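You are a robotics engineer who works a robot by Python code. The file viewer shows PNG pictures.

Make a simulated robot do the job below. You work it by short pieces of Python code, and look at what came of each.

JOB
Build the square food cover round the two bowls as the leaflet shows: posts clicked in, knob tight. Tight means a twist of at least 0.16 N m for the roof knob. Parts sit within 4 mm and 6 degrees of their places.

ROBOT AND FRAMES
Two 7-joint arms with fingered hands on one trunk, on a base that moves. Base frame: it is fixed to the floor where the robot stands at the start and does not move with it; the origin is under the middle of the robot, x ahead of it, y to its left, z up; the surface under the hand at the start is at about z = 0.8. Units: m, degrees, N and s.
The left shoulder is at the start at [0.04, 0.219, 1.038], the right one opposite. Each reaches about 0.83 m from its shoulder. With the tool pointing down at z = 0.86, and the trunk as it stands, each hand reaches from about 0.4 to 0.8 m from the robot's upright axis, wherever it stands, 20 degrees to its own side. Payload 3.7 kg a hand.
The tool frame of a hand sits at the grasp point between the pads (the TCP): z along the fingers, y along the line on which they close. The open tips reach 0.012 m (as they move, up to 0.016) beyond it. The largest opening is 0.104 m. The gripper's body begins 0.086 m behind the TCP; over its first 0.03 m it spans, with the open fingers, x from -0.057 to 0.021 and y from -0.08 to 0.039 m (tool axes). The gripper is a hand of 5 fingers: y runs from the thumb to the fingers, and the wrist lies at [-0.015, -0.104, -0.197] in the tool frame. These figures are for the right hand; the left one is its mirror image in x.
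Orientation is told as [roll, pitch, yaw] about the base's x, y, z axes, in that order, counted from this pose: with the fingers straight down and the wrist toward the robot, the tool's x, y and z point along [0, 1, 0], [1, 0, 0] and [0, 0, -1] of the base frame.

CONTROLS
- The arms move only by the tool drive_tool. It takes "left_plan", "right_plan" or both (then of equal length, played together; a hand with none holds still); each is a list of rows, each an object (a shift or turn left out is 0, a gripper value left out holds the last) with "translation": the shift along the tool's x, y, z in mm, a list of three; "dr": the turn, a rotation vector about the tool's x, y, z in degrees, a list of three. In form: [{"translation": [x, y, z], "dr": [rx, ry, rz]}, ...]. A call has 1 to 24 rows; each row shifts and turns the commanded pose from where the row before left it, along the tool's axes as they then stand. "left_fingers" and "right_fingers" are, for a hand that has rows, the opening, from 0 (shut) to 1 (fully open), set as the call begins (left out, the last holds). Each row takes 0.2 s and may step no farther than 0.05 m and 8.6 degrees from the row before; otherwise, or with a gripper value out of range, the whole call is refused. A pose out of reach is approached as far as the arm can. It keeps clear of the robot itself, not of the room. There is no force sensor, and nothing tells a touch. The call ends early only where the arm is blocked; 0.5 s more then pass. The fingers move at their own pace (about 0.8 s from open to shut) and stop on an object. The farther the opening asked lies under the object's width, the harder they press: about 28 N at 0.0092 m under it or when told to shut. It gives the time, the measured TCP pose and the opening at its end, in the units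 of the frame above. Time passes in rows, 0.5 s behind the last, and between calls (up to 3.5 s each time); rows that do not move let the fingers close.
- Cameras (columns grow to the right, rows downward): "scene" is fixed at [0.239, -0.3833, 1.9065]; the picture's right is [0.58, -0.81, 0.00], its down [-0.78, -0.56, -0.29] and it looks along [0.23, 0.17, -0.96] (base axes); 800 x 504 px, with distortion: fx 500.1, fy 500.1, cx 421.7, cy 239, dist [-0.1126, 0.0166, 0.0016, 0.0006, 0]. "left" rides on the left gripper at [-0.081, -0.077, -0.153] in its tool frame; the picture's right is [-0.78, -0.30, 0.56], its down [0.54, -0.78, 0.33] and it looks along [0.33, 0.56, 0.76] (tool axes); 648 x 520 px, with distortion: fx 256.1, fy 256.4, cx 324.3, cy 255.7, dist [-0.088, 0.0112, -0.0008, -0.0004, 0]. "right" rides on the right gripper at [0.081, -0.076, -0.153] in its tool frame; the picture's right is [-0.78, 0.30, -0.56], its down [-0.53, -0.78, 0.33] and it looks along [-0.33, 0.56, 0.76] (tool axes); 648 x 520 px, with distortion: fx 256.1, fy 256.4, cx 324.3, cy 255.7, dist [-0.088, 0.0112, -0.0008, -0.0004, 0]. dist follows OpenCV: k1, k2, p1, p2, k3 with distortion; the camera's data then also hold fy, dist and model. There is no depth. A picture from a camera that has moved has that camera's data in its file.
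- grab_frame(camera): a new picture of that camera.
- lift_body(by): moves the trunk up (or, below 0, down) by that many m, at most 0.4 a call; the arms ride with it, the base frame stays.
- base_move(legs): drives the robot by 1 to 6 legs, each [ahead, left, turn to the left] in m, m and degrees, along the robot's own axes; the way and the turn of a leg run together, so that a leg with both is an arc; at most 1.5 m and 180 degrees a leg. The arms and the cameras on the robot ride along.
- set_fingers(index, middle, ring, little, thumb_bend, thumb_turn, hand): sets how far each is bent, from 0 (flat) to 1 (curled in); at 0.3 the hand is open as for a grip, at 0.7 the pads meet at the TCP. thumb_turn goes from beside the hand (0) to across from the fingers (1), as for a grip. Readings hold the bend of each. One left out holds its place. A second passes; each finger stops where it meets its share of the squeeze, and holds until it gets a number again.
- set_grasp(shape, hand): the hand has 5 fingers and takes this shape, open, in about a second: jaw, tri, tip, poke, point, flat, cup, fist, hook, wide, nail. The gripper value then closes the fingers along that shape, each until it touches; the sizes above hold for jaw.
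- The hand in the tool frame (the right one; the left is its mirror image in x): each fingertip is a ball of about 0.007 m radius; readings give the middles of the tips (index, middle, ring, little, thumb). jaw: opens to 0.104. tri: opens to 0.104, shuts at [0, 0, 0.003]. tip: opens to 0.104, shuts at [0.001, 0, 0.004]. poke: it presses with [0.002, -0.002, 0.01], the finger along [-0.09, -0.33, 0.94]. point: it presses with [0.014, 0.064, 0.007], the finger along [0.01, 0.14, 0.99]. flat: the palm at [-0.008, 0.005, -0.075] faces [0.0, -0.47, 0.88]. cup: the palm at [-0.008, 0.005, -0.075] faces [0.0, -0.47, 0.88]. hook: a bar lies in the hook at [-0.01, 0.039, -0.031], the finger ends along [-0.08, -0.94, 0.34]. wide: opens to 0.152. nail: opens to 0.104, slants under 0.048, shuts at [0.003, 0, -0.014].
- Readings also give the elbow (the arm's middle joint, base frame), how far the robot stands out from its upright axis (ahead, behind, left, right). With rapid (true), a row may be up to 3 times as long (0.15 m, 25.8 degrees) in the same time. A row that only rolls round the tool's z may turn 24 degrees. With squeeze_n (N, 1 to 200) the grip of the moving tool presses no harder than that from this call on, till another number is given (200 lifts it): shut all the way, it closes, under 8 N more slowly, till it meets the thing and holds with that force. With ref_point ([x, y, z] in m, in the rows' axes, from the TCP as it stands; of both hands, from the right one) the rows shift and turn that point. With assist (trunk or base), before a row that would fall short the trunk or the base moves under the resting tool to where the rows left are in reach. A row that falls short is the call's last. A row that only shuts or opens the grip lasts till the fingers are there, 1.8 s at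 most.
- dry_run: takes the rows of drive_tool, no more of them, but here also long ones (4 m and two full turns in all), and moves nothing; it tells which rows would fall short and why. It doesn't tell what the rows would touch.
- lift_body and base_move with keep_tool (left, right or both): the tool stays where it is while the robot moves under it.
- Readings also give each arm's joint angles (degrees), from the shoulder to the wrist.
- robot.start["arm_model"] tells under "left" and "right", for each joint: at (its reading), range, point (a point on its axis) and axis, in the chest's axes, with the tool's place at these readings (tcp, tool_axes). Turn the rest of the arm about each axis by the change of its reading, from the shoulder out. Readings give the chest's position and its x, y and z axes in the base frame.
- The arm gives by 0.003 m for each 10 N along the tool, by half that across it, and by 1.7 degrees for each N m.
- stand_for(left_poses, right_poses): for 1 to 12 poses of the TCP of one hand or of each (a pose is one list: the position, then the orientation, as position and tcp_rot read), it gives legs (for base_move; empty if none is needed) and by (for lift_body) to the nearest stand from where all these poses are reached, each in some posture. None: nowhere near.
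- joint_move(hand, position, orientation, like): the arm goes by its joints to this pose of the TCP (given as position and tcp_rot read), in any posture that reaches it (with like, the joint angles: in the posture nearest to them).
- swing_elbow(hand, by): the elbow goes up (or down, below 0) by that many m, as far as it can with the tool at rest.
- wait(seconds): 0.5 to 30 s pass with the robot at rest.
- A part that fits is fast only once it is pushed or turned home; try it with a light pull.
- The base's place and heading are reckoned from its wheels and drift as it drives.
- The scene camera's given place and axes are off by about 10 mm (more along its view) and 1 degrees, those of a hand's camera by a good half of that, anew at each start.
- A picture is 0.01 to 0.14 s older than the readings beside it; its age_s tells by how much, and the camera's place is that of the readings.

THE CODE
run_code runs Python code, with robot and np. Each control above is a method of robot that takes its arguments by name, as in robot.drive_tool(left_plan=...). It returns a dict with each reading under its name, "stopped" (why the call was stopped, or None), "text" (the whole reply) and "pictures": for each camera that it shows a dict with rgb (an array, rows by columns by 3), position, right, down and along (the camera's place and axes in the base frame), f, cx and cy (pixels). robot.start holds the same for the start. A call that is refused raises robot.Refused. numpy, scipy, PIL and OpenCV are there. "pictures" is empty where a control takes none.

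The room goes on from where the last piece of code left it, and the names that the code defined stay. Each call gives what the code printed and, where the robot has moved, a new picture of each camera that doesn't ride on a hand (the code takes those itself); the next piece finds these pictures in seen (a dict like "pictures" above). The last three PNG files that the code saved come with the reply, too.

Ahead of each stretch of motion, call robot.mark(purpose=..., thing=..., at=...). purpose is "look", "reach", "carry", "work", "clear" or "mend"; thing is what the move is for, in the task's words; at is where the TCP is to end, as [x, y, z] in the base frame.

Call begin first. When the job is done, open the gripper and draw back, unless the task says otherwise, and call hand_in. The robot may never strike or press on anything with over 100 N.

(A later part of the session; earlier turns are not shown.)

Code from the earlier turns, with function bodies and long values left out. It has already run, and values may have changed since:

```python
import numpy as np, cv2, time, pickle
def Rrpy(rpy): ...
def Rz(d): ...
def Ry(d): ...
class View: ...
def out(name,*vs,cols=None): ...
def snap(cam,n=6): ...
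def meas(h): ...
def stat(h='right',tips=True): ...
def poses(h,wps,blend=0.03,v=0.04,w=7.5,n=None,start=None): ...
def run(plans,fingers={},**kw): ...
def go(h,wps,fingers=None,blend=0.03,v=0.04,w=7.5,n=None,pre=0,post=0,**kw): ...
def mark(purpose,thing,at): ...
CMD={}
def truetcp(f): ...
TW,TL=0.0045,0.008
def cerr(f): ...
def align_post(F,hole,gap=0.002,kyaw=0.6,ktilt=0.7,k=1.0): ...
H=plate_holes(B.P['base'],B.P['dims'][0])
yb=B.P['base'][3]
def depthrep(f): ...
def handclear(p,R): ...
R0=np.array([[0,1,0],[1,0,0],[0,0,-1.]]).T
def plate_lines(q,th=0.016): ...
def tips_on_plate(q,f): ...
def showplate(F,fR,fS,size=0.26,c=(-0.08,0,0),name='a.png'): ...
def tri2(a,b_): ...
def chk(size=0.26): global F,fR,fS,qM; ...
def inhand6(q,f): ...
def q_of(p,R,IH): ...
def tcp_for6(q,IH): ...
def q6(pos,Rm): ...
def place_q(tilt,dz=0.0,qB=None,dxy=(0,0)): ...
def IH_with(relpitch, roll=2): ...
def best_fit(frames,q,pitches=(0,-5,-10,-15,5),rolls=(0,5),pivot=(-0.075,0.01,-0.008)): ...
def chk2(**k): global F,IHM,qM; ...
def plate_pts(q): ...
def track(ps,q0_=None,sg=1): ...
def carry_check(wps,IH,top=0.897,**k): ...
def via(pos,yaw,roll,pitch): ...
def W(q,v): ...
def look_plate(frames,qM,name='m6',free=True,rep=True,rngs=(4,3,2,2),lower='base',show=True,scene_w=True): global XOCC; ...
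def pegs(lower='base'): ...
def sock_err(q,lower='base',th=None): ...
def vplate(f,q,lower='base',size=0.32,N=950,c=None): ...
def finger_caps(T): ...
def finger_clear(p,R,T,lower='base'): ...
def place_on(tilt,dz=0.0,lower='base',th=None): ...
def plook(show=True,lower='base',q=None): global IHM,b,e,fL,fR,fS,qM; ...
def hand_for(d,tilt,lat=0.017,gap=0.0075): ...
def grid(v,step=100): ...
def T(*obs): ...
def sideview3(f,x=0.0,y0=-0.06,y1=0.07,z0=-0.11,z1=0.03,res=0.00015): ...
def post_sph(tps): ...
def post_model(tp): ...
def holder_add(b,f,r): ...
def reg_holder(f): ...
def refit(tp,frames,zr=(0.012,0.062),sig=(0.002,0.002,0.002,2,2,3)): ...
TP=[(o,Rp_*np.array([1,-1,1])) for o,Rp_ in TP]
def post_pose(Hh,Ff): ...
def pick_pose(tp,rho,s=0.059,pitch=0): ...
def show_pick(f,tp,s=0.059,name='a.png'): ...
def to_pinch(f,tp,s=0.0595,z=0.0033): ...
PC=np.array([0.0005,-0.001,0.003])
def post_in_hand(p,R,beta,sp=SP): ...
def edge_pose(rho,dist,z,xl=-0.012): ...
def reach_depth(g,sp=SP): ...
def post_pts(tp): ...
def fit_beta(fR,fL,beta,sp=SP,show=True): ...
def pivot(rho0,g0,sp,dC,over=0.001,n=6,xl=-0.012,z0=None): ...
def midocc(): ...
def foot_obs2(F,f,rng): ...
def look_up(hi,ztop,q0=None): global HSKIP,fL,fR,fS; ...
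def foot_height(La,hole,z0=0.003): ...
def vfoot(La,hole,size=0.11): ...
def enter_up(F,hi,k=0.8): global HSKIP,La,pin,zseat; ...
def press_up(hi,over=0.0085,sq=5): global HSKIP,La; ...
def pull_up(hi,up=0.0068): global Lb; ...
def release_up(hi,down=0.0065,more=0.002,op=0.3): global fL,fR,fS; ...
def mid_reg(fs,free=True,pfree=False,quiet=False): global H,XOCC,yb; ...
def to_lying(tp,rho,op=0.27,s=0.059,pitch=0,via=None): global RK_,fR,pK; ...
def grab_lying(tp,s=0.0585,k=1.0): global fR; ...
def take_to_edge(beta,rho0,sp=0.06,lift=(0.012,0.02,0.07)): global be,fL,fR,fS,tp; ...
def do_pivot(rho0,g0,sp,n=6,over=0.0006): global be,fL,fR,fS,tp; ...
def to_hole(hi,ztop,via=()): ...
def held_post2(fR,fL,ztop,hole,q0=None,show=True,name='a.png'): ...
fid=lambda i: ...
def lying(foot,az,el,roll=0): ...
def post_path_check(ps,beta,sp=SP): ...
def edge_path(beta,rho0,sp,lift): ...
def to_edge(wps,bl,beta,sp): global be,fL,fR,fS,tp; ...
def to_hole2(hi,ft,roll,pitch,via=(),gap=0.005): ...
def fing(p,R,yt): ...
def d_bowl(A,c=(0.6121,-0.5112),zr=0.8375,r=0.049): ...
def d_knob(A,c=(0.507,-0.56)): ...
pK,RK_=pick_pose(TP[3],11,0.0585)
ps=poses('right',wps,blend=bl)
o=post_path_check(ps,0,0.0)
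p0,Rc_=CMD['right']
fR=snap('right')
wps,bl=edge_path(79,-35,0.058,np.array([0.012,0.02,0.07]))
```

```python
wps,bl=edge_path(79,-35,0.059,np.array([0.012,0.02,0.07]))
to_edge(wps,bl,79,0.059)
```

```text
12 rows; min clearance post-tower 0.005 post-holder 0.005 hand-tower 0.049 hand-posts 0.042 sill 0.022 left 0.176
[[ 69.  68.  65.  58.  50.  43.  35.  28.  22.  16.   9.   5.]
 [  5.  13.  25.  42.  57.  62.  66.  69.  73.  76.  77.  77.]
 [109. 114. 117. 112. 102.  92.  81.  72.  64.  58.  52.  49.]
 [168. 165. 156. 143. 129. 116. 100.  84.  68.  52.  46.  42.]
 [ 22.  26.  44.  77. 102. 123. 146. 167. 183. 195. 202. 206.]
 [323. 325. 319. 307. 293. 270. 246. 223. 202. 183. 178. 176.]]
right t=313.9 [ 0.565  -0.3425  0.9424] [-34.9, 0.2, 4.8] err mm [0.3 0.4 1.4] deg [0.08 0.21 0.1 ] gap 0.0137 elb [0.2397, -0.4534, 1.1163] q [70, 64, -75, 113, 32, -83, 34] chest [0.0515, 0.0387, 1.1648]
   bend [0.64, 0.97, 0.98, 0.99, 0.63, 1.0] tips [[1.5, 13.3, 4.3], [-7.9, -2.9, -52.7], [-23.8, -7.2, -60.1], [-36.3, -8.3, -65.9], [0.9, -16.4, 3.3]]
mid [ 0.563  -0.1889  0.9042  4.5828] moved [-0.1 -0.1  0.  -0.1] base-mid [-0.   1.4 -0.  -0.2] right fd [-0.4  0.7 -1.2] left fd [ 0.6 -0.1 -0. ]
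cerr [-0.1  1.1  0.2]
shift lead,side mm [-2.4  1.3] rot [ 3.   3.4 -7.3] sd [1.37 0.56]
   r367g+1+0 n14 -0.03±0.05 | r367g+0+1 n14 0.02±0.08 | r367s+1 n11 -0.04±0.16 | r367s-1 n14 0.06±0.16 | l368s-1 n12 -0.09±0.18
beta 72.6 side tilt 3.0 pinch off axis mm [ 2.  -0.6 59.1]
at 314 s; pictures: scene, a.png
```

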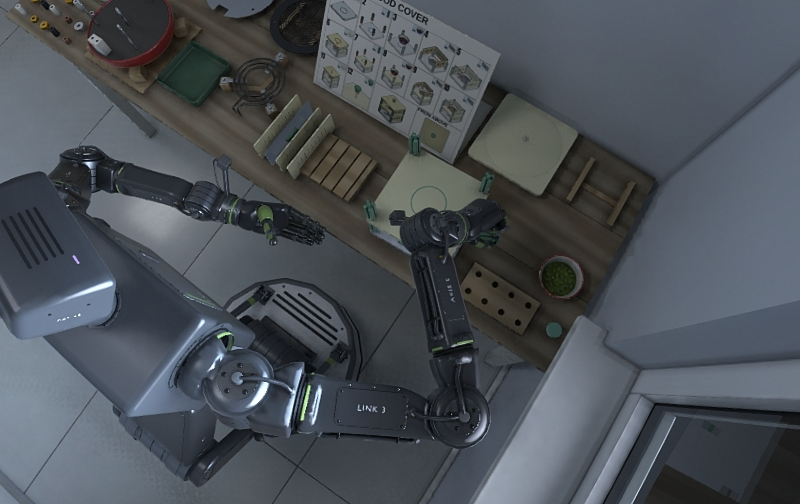

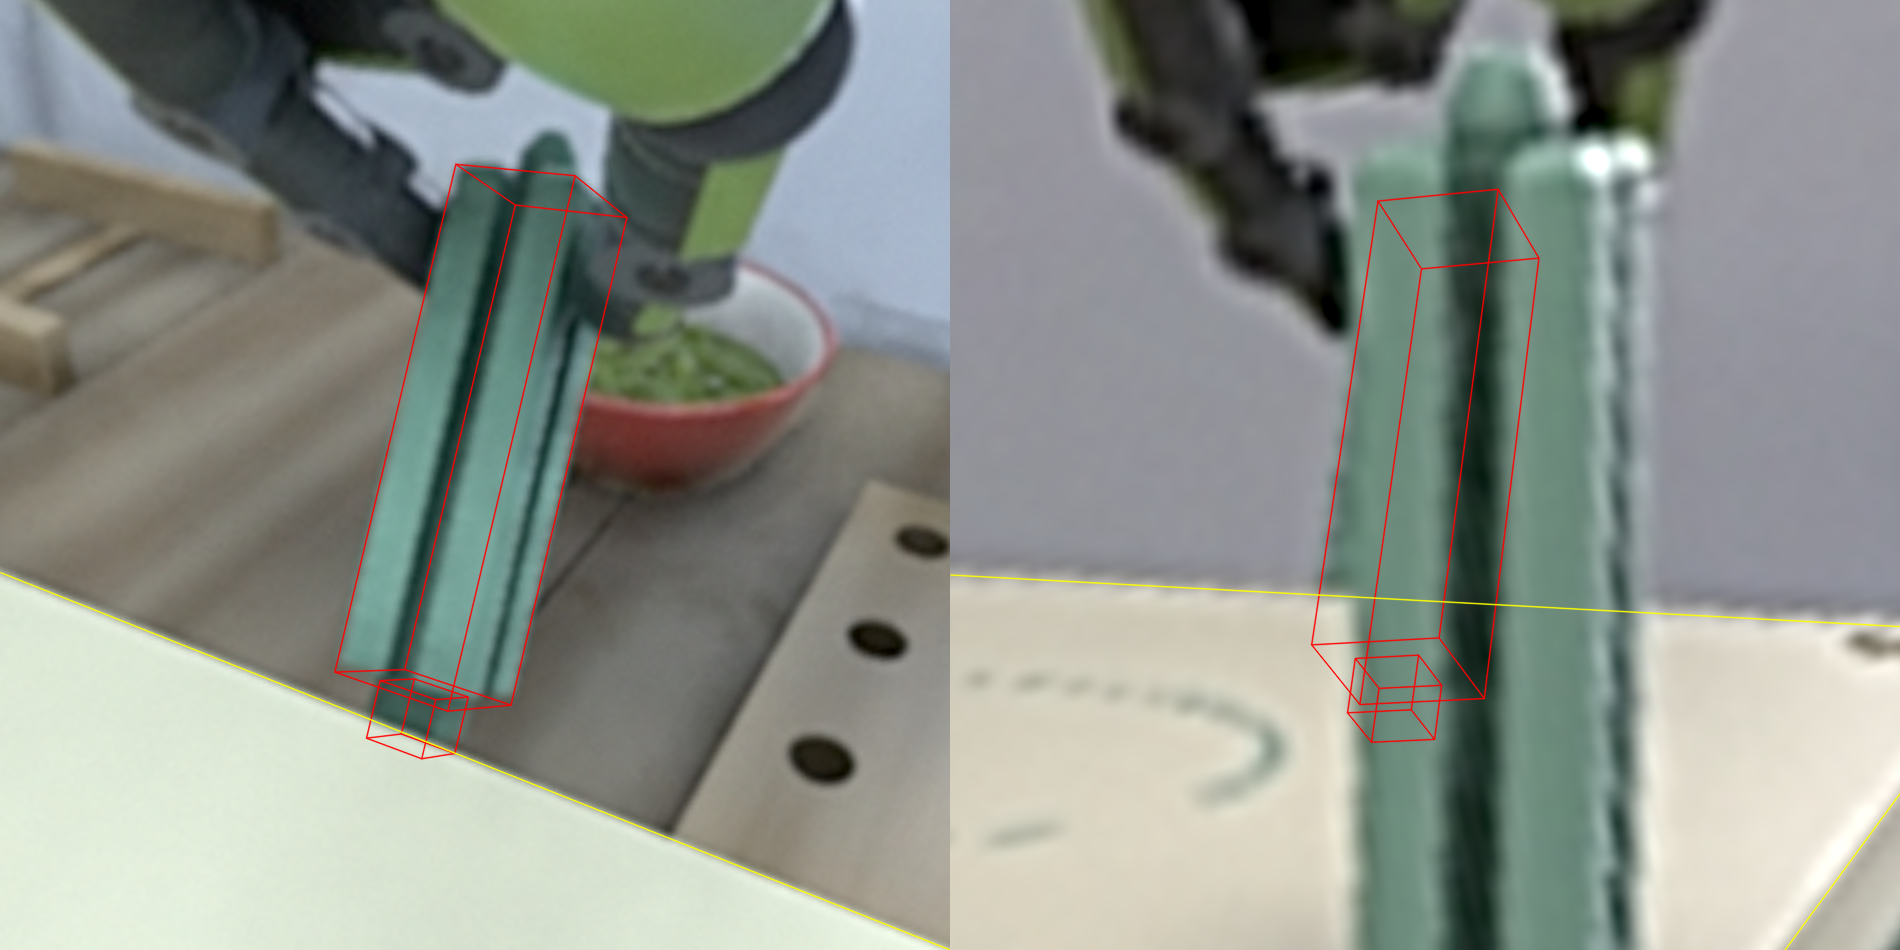

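```python
def pivot2(rho0,rho1,g0,sp,dC,over=0.0006,n=8,xl=-0.012):
    ps=[]
    for t in np.linspace(0,1,n+1)[1:]:
        g=g0*(1-t)**1.25; (ra,da),(rb,db)=reach_depth(g,sp)
        z=(0.8995-0.003*t+da) if g<=29 else 0.8905+db+(g-29)*0.00018
        p,R=edge_pose(rho0+(rho1-rho0)*t,max(ra,rb)-over*t,z,xl); ps.append((p+dC,R))
    return ps
ps=pivot2(-35,8,40,0.0595,-cerr(fR)*[0,0.7,0.7]); mark('carry','post',ps[-1][0])
run({'right':ps}); stat('right')
fR=snap('right'); fL=snap('left'); fS=snap('scene',4); mid_reg([fS,fR,fL])
p,R=truetcp(fR); Rq2=Ry(3)@Rz(yb)@post_in_hand(np.zeros(3),R0,0)[1]; o2=p+R@PC-Rq2[:,2]*0.061
tp=refit((o2,Rq2),[fR],zr=(0.012,0.045),sig=(0.0012,0.0012,0.001,3,2,2))
a=R.T@tp[1][:,2]; print('beta',np.degrees(np.arctan2(-a[0],-a[2])),'side',np.degrees(np.arcsin(a[1])),'foot in tool',(R.T@(tp[0]-p)*1000).round(1))
out('a.png',*[View(f,tp[0]+tp[1][:,2]*0.03,0.11,950,sharp=0.8).lines(post_model(tp)) for f in(fR,fL)])
```

```text
right t=316.0 [ 0.5609 -0.3001  0.96  ] [8.2, 0.1, 4.5] err mm [ 0.1 -0.3  1.2] deg [ 0.19  0.12 -0.08] gap 0.0127 elb [0.1951, -0.4768, 1.1199] q [66, 72, -62, 104, 74, -60, 30] chest [0.0521, 0.0367, 1.157]
   bend [0.67, 0.97, 0.98, 0.99, 0.64, 1.0] tips [[0.4, 11.0, 3.9], [-7.9, -2.9, -52.7], [-23.8, -7.2, -60.1], [-36.3, -8.3, -65.9], [1.1, -15.2, 3.3]]
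mid [ 0.5631 -0.1887  0.9042  4.4627] moved [ 0.2  0.1  0.  -0.1] base-mid [-0.1  1.3 -0.  -0.2] right fd [-1.   0.4  0.3] left fd [ 1.  -0.4 -1. ]
shift lead,side mm [ 0.  -0.2] rot [-1.6 -0.8 -0.2] sd [0.68 0.95]
   r370g+1+0 n13 0.03±0.07 | r370g+0+1 n5 -0.08±0.14 | r370s-1 n11 0.03±0.19
beta -7.116692680696881 side 1.341521557568194 foot in tool [-7.2 -2.5 63.5]
at 316 s; pictures: scene, a.png
```

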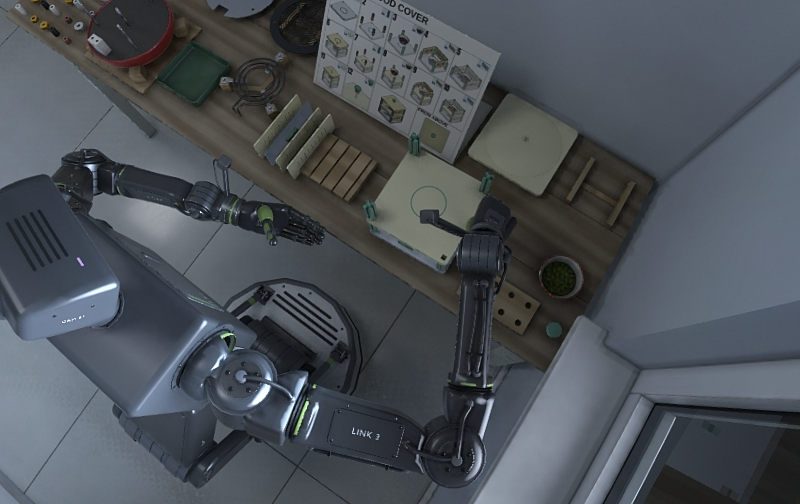

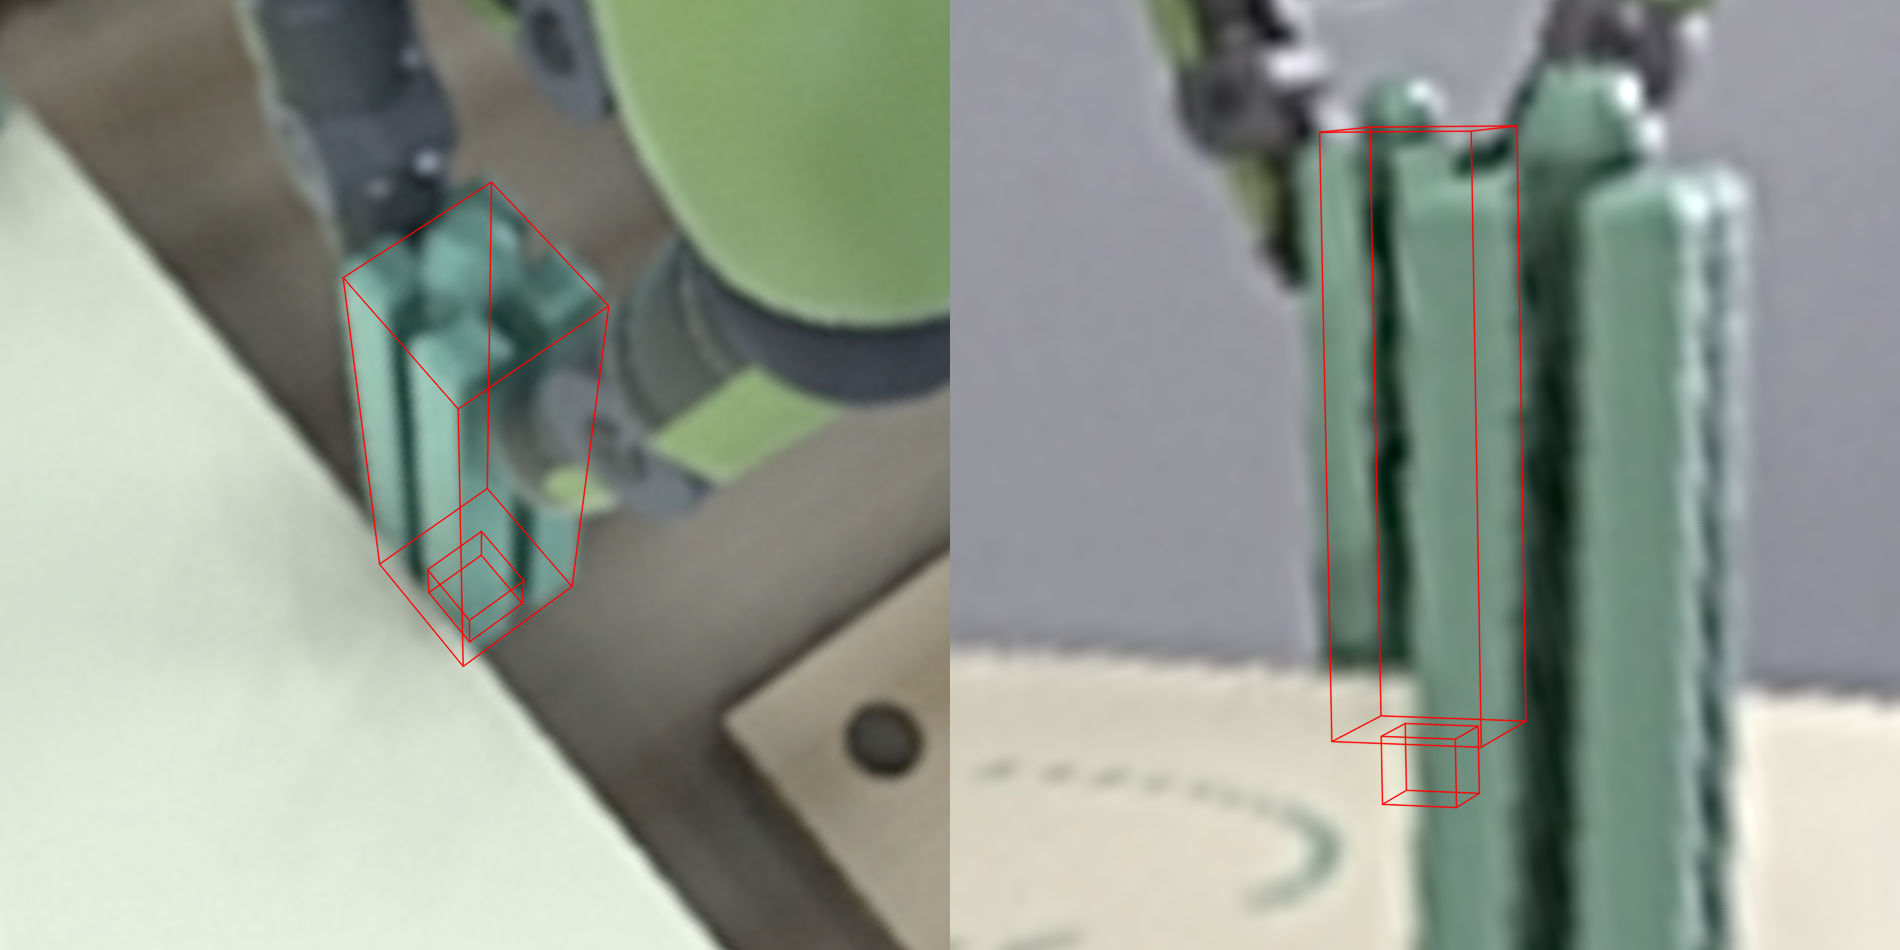

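```python
PINCH=np.array([0.0008,-0.0004]); PSIG=np.array([0.0015,0.0008])
def to_hole3(hi,ft,roll,pitch,gap=0.005):
    p0,Rc_=CMD['right']; Rh=Rz(yb)@Rrpy([roll,pitch,0]); tg=H[hi]+[0,0,TL+gap]-Rh@np.array(ft)+[0.0005,0,-0.001]
    mark('carry','post',tg); out_=Rz(yb)@[0,-0.006,0]
    wps=[(p0+out_+[0,0,0.007],Rc_,0.008),(np.r_[(p0+out_)[:2],tg[2]+0.011],Rc_,0.02),(tg+[0.004,-0.002,0.011],Rh,0.03),(tg,Rh,0.01)]; bl=[0.004,0.008,0.009]
    o=post_path_check(poses('right',wps,blend=bl),0,ft[2]-0.003); print((o[:,0]*1000).round(1))
    assert o[:,2:].min()>0.012,o
    go('right',wps,blend=bl,post=1); stat()
to_hole3(3,[0.002,-0.002,0.064],-1,-1.5)
F=look_up(3,0.064)
```

```text
7 rows; min clearance post-tower 0.000 post-holder 0.081 hand-tower 0.044 hand-posts 0.021 sill 0.206 left 0.228
[ 0.   1.2 16.2 15.2 14.9  8.7  3.9]
right t=317.8 [ 0.4825 -0.2832  0.9816] [-0.7, -1.5, 4.3] err mm [-1.6 -0.2  1.3] deg [ 0.3   0.02 -0.15] gap 0.011 elb [0.1521, -0.4904, 1.1399] q [66, 82, -60, 127, 65, -68, 43] chest [0.0518, 0.0368, 1.157]
   bend [0.66, 0.94, 0.96, 0.97, 0.64, 1.0] tips [[0.4, 11.0, 3.9], [-8.9, -3.2, -48.1], [-25.5, -7.3, -56.2], [-37.7, -8.4, -63.0], [-0.1, -16.1, 2.9]]
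mid [ 0.5631 -0.1886  0.9042  4.4289] moved [-0.   0.1  0.  -0. ] base-mid [-0.1  0.6 -0.  -0.3] right fd [-0.4 -0.  -0.3] left fd [ 1.  -0.6 -1. ]
post foot [ 0.4829 -0.2885  0.9161] [-4.4  0.9  6.4] sd [0.17 0.2  0.28] [0.4 0.4 0.9]
   rg-1+0 n12 -0.07±0.23 | rg+0+1 n14 0.02±0.18 | rs+1 n5 0.12±0.21 | rs-1 n2 0.19±0.10 | rF-1+0 n6 0.32±0.39 | rF+0+1 n4 -0.18±0.14 | lg+0+1 n14 0.21±0.15 | ls+1 n14 -0.34±0.23 | ls-1 n14 -0.09±0.09 | lF+0+1 n6 -0.09±0.14
   pinch in post mm [-1.9  1.4 62.8] foot in tool [-4.5 -1.4 65.2]
   tenon - hole mm [-0.41 -7.12  3.96] yaw 1.9
cerr [-2.  -0.2  1. ]
at 318 s; pictures: scene, a.png
```

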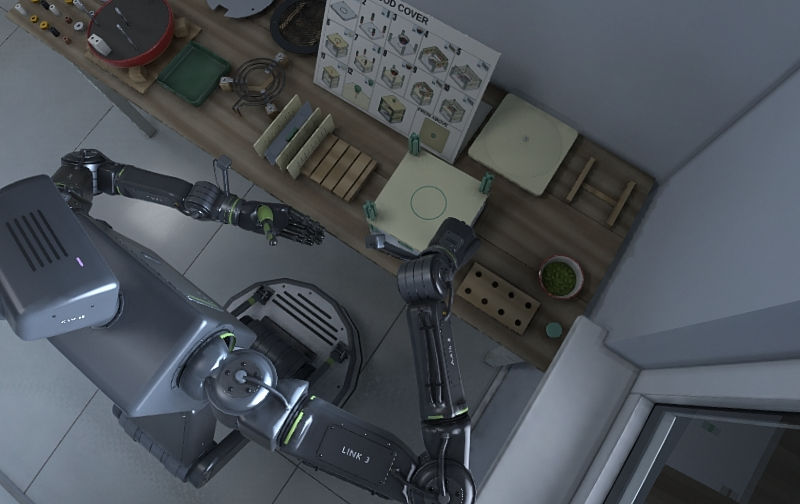

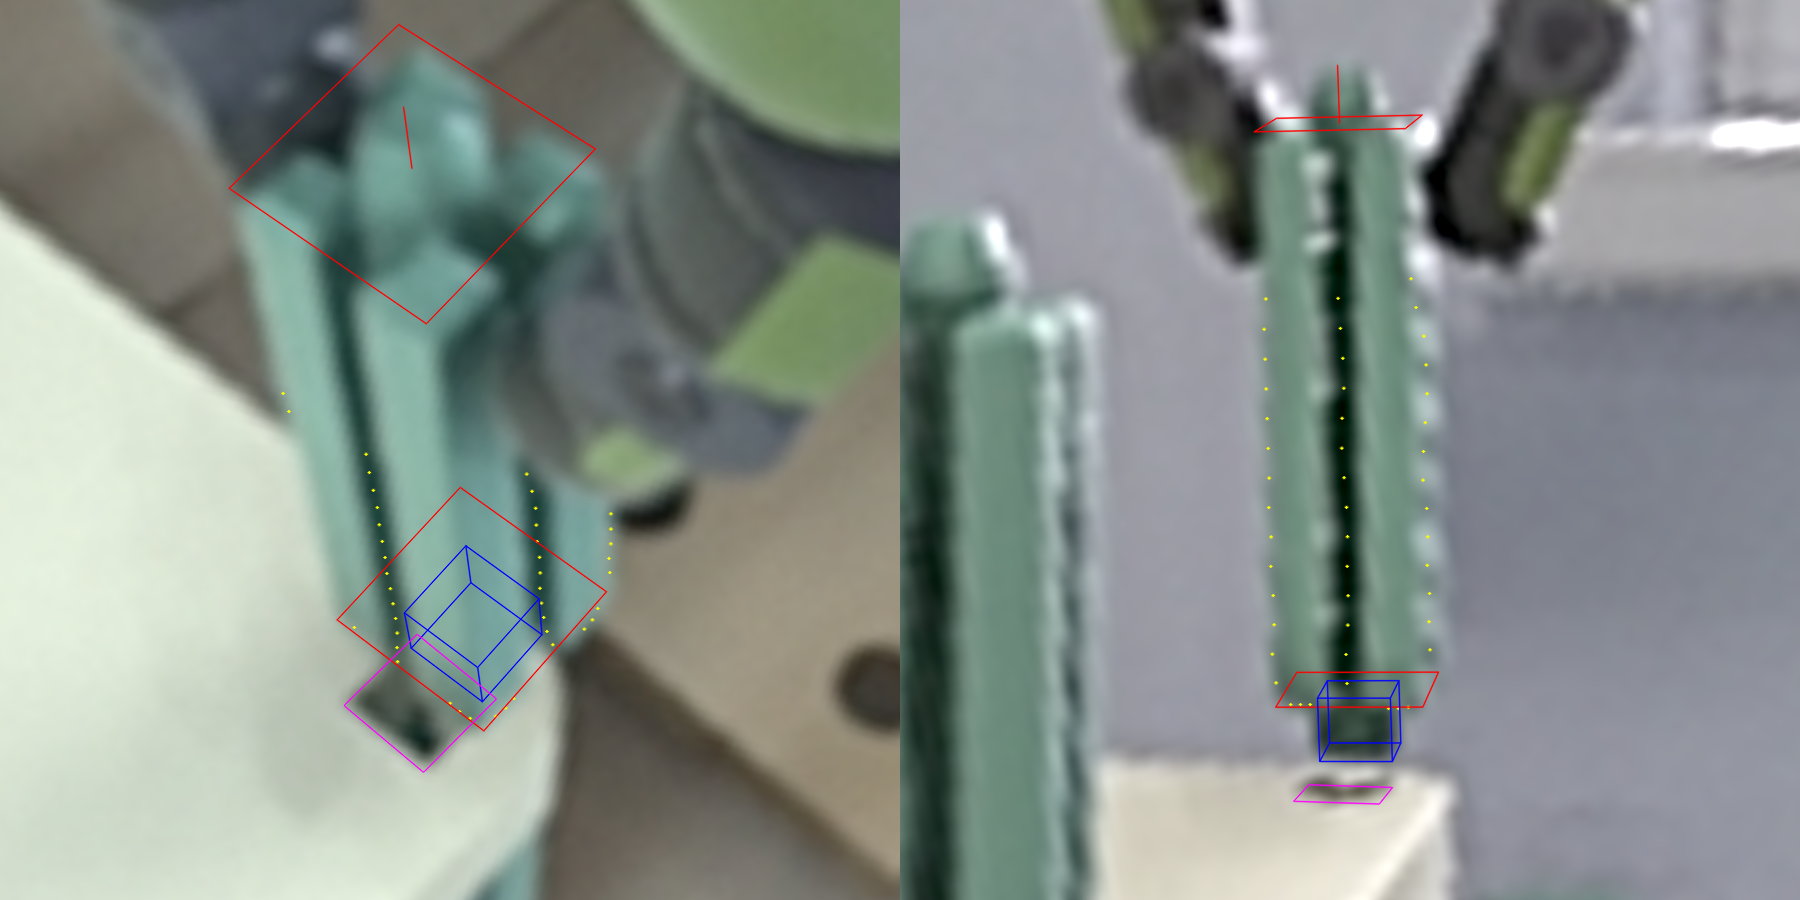

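```python
pn,Rn=align_post(F,H[3],gap=0.004,ktilt=0.9)
mark('carry','post',pn)
go('right',[(pn,Rn,0.005)],post=1); stat()
q0=F.q.copy(); q0[:3]=H[3]+[0,0,TL+0.004]; q0[3:5]*=0.1; q0[5]=yb+1
F=look_up(3,0.065,q0=q0)
```

```text
right t=318.6 [ 0.483  -0.2814  0.9826] [3.1, -2.7, 3.2] err mm [-0.6 -0.4  2. ] deg [ 0.19 -0.1   0.02] gap 0.011 elb [0.1392, -0.4939, 1.1441] q [65, 84, -60, 127, 66, -64, 45] chest [0.0517, 0.0369, 1.157]
   bend [0.66, 0.94, 0.96, 0.97, 0.64, 1.0] tips [[0.4, 11.0, 3.9], [-8.9, -3.2, -48.1], [-25.5, -7.3, -56.2], [-37.7, -8.4, -63.0], [-0.1, -16.1, 2.9]]
mid [ 0.5631 -0.1886  0.9042  4.4453] moved [-0.  0.  0.  0.] base-mid [-0.1  0.7 -0.  -0.2] right fd [-1.2 -0.4 -0.6] left fd [ 0.9 -0.5 -0.8]
post foot [ 0.4842 -0.2821  0.9172] [-0.3  0.3  6.3] sd [0.16 0.16 0.27] [0.5 0.4 0.8]
   rg-1+0 n11 -0.02±0.14 | rg+0+1 n14 0.00±0.16 | rs+1 n4 0.10±0.07 | rF-1+0 n6 0.21±0.31 | rF+0+1 n5 -0.08±0.19 | lg+0+1 n14 0.10±0.16 | ls+1 n14 -0.30±0.23 | ls-1 n14 -0.10±0.10 | lF+0+1 n6 -0.10±0.11
   pinch in post mm [-2.9  1.3 62.3] foot in tool [-4.  -0.6 64.8]
   tenon - hole mm [ 1.04 -0.13  4.96] yaw 1.8
cerr [-1.8 -0.8  1.5]
at 319 s; pictures: scene, a.png
```

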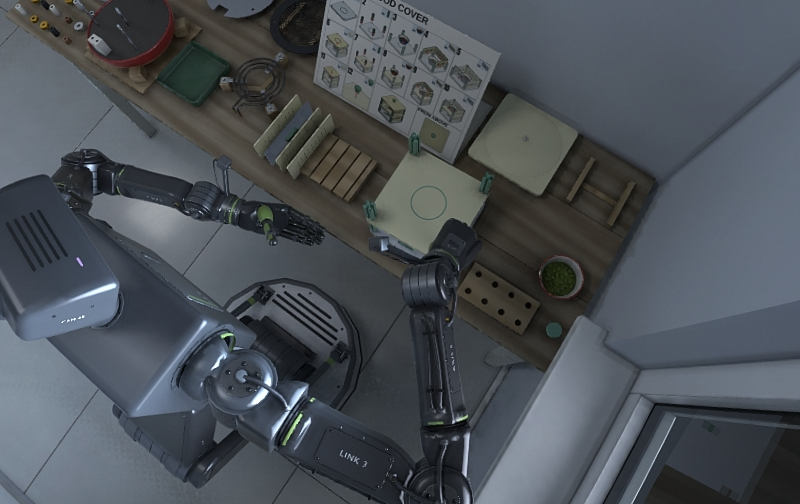

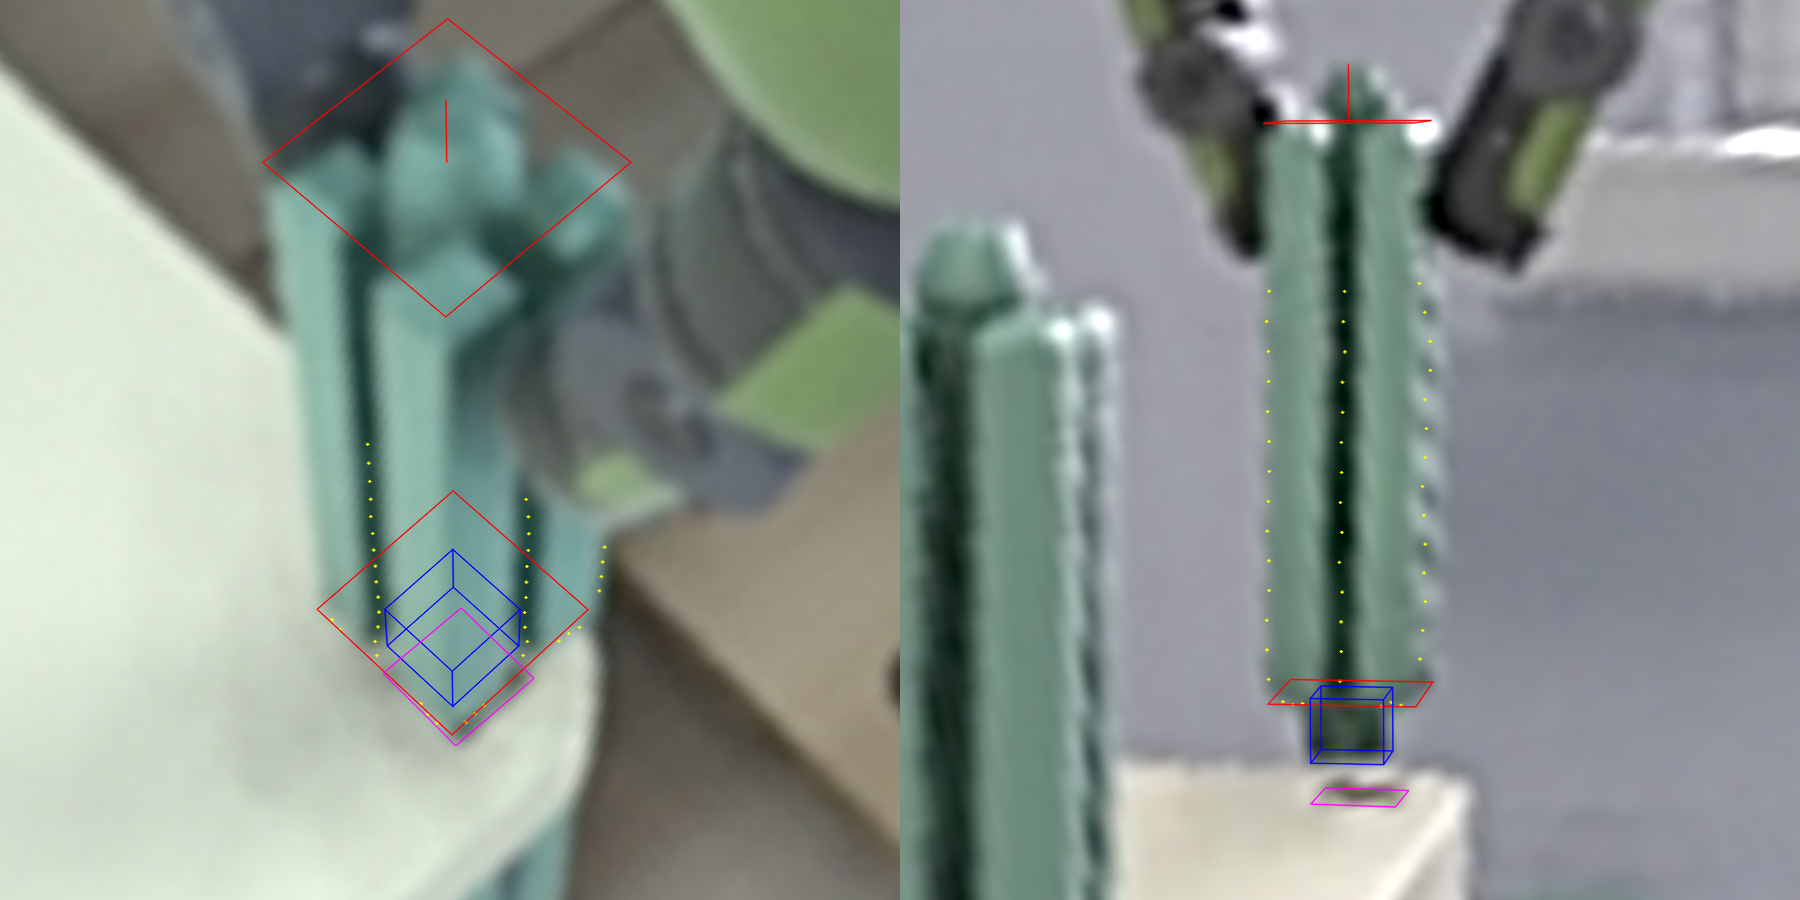

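```python
ok=enter_up(F,3,k=0.9); print(ok)
if ok: press_up(3,over=0.008,sq=6)
```

```text
right t=319.8 [ 0.4823 -0.2818  0.9708] [3.1, -2.7, 3.2] err mm [-0.3 -1.   1.2] deg [ 0.19 -0.1   0.02] gap 0.011 elb [0.1384, -0.4923, 1.1444] q [64, 84, -61, 127, 65, -62, 46] chest [0.0516, 0.0369, 1.157]
foot above plate mm 3.4 [-0.   0.1  8.3] n [14, 14, 13, 5]
True
right t=321.1 [ 0.4831 -0.282   0.9642] [3.0, -3.1, 3.2] err mm [ 0.5 -1.2  4.6] deg [ 0.11 -0.51  0.01] gap 0.0085 elb [0.1395, -0.4943, 1.1457] q [63, 84, -62, 127, 63, -60, 46] chest [0.0503, 0.0382, 1.157]
   bend [0.7, 0.99, 1.0, 1.0, 0.66, 1.0] tips [[2.3, 6.9, 3.8], [-9.2, -3.7, -56.8], [-25.5, -4.9, -62.7], [-36.5, -6.5, -67.4], [0.7, -11.0, 2.4]]
foot above plate mm 2.7 [-0.1  0.7  9.6]
at 321 s; pictures: scene, b.png
```

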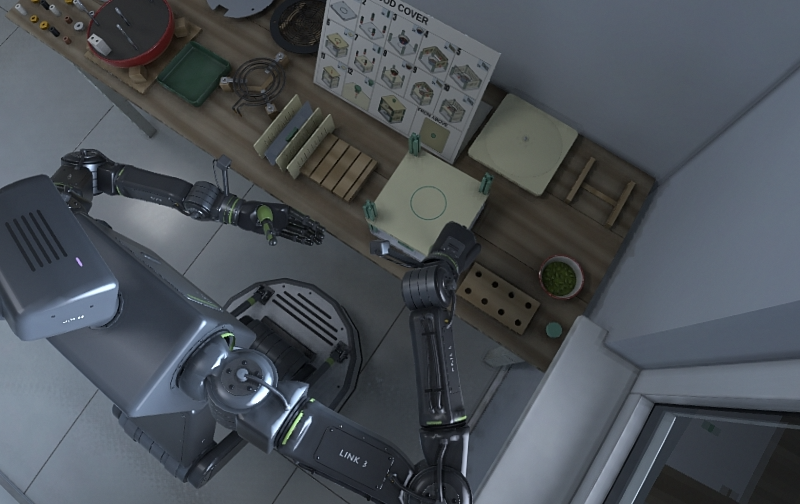

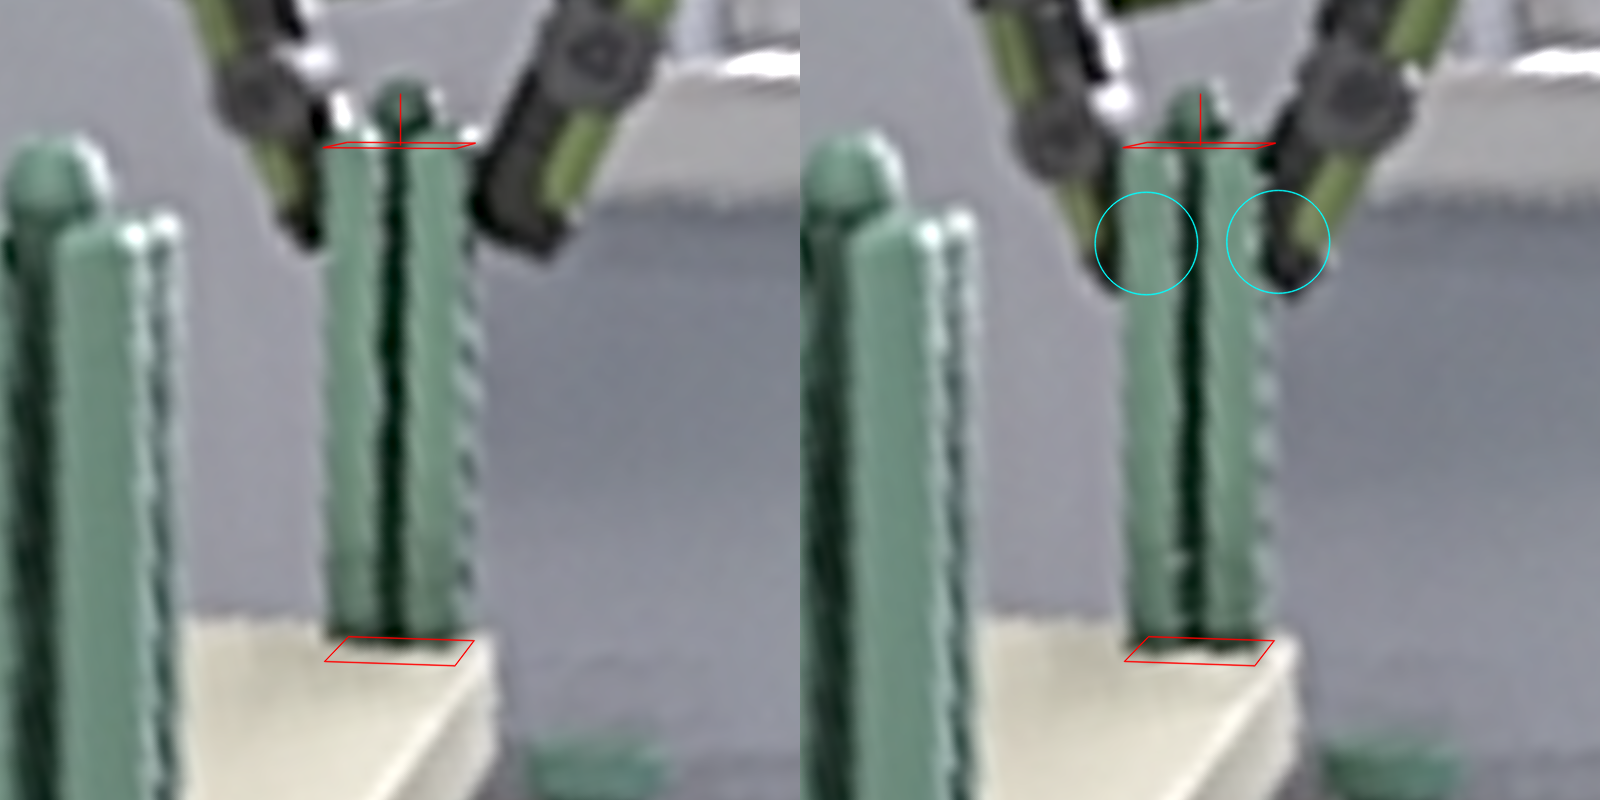

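```python
p0,Rc_=CMD['right']
go('right',[(p0-[0,0,0.002],Rc_)],n=1); stat()
La=snap('left'); HSKIP=(3,); mid_reg([La],free=False,quiet=True); HSKIP=()
e=meas('right')[0][2]-CMD['right'][0][2]; print('give',e)
pull_up(3,e-0.0012+0.0042)
```

```text
right t=321.6 [ 0.4832 -0.2818  0.964 ] [3.1, -3.3, 3.1] err mm [ 0.6 -1.   6.4] deg [ 0.22 -0.7  -0.08] gap 0.0064 elb [0.1395, -0.4943, 1.1457] q [62, 84, -62, 127, 63, -60, 46] chest [0.05, 0.0383, 1.157]
   bend [0.69, 1.0, 1.0, 1.0, 0.67, 1.0] tips [[1.7, 7.5, 3.8], [-8.7, -1.8, -57.6], [-24.1, -4.1, -64.7], [-37.4, -5.3, -70.7], [0.7, -10.9, 3.5]]
give 0.00640109886648732
right t=322.5 [ 0.4827 -0.2802  0.9678] [3.0, -2.6, 3.1] err mm [0.1 0.6 0.8] deg [ 0.08 -0.01 -0.09] gap 0.0058 elb [0.1399, -0.4914, 1.1417] q [63, 84, -61, 127, 64, -61, 46] chest [0.0514, 0.0383, 1.1568]
rise mm: post top 3.1 foot 1.7 plate corners [0.4, 1.7, -0.0, 1.8] static -0.0 0.3
at 323 s; pictures: scene, a.png
```

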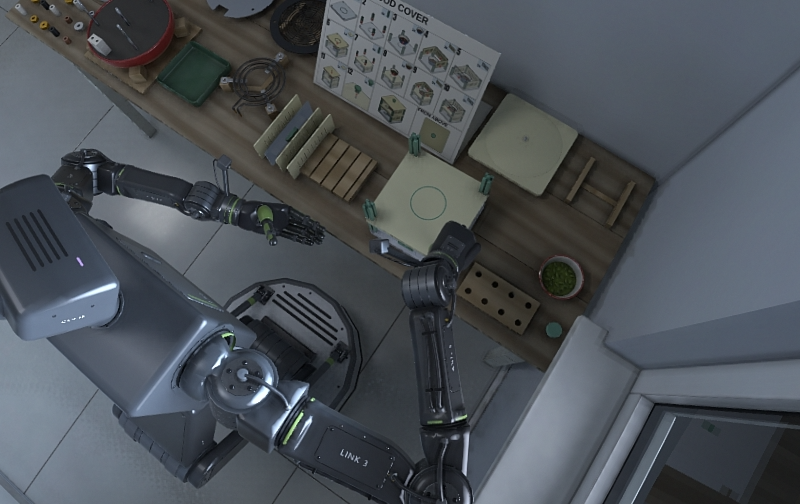

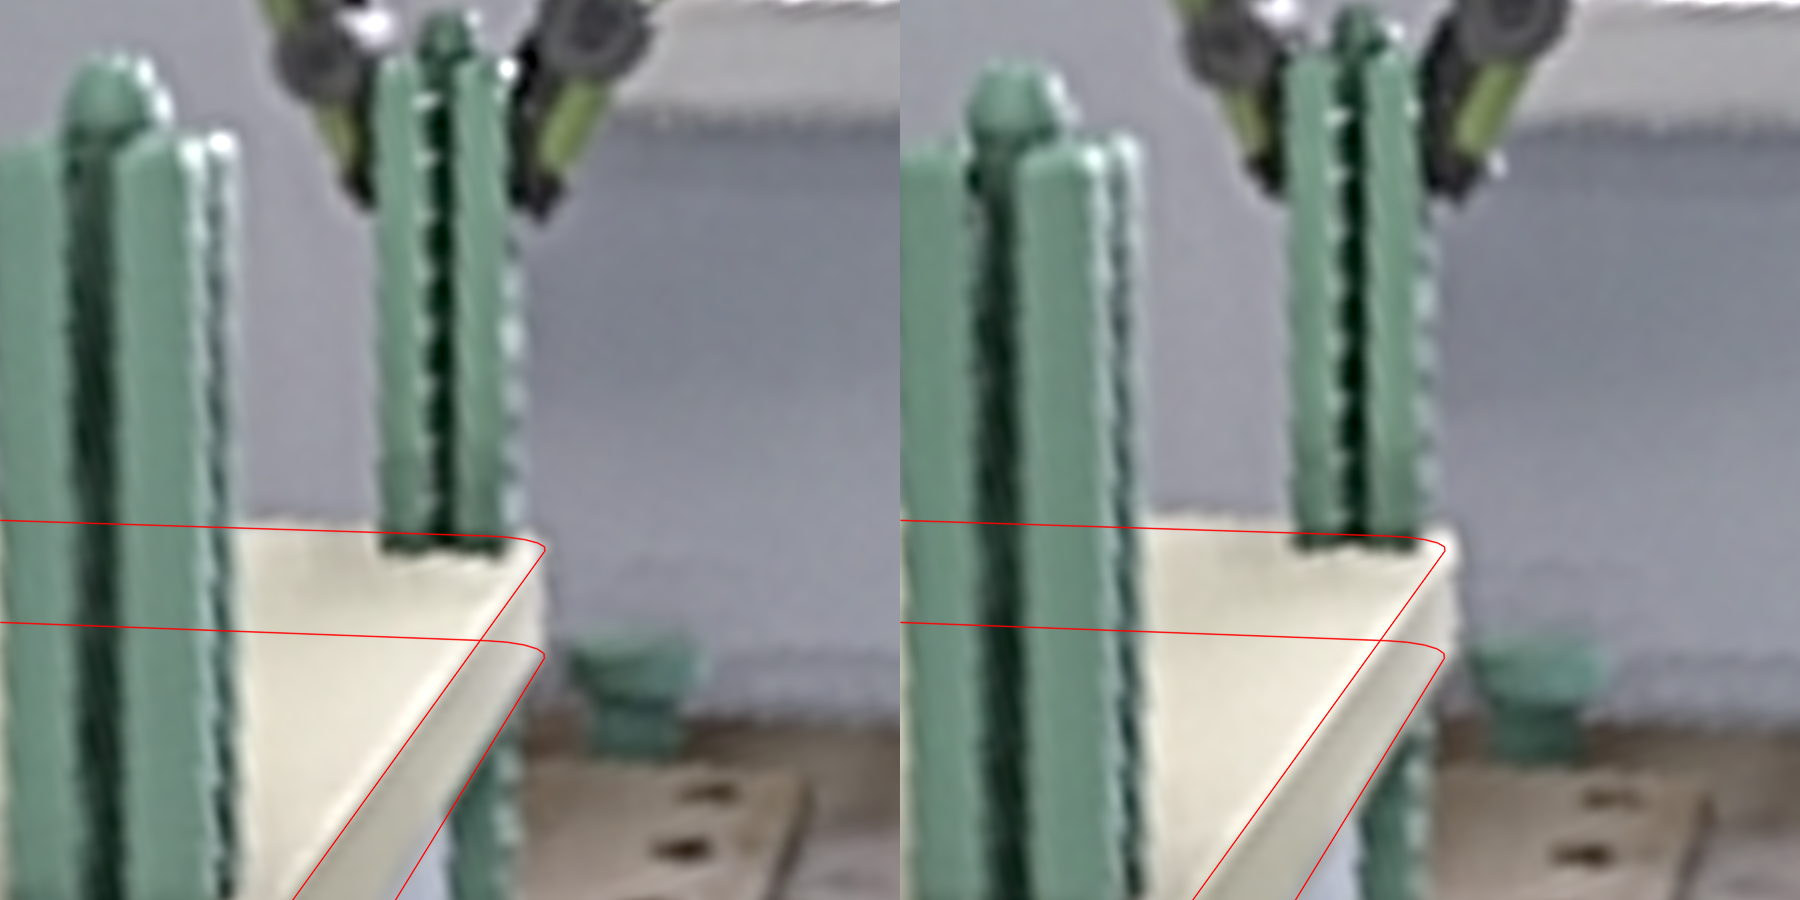

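```python
release_up(3,down=0.0045,more=0.0,op=0.33)
```

```text
right t=323.5 [ 0.4824 -0.2814  0.9659] [3.1, -2.9, 3.2] err mm [-0.2 -0.6  3.4] deg [ 0.2  -0.3   0.02] gap 0.007 elb [0.1389, -0.491, 1.1434] q [63, 84, -61, 127, 64, -61, 46] chest [0.051, 0.0384, 1.1569]
right t=325.4 [ 0.4827 -0.2805  0.9642] [3.1, -2.8, 3.2] err mm [0.1 0.3 1.7] deg [ 0.19 -0.2   0.02] gap 0.0362 elb [0.1396, -0.4907, 1.1445] q [62, 84, -61, 127, 64, -61, 46] chest [0.0511, 0.0383, 1.1568]
   bend [0.56, 0.93, 0.95, 0.96, 0.56, 1.0] tips [[-0.4, 24.3, 4.3], [-7.7, -4.1, -46.9], [-25.1, -7.0, -55.5], [-37.7, -8.5, -61.3], [0.2, -25.2, 3.1]]
mid [ 0.5636 -0.189   0.9042  4.2528] moved [ 0.5 -0.4  0.  -0.2] base-mid [-0.2  0.8 -0.   0.1] right fd [-0.8 -0.2 -0.4] left fd [ 0.7  0.1 -0.3]
tips from post axis mm [23.1 26.5]
at 325 s; pictures: scene, a.png
```

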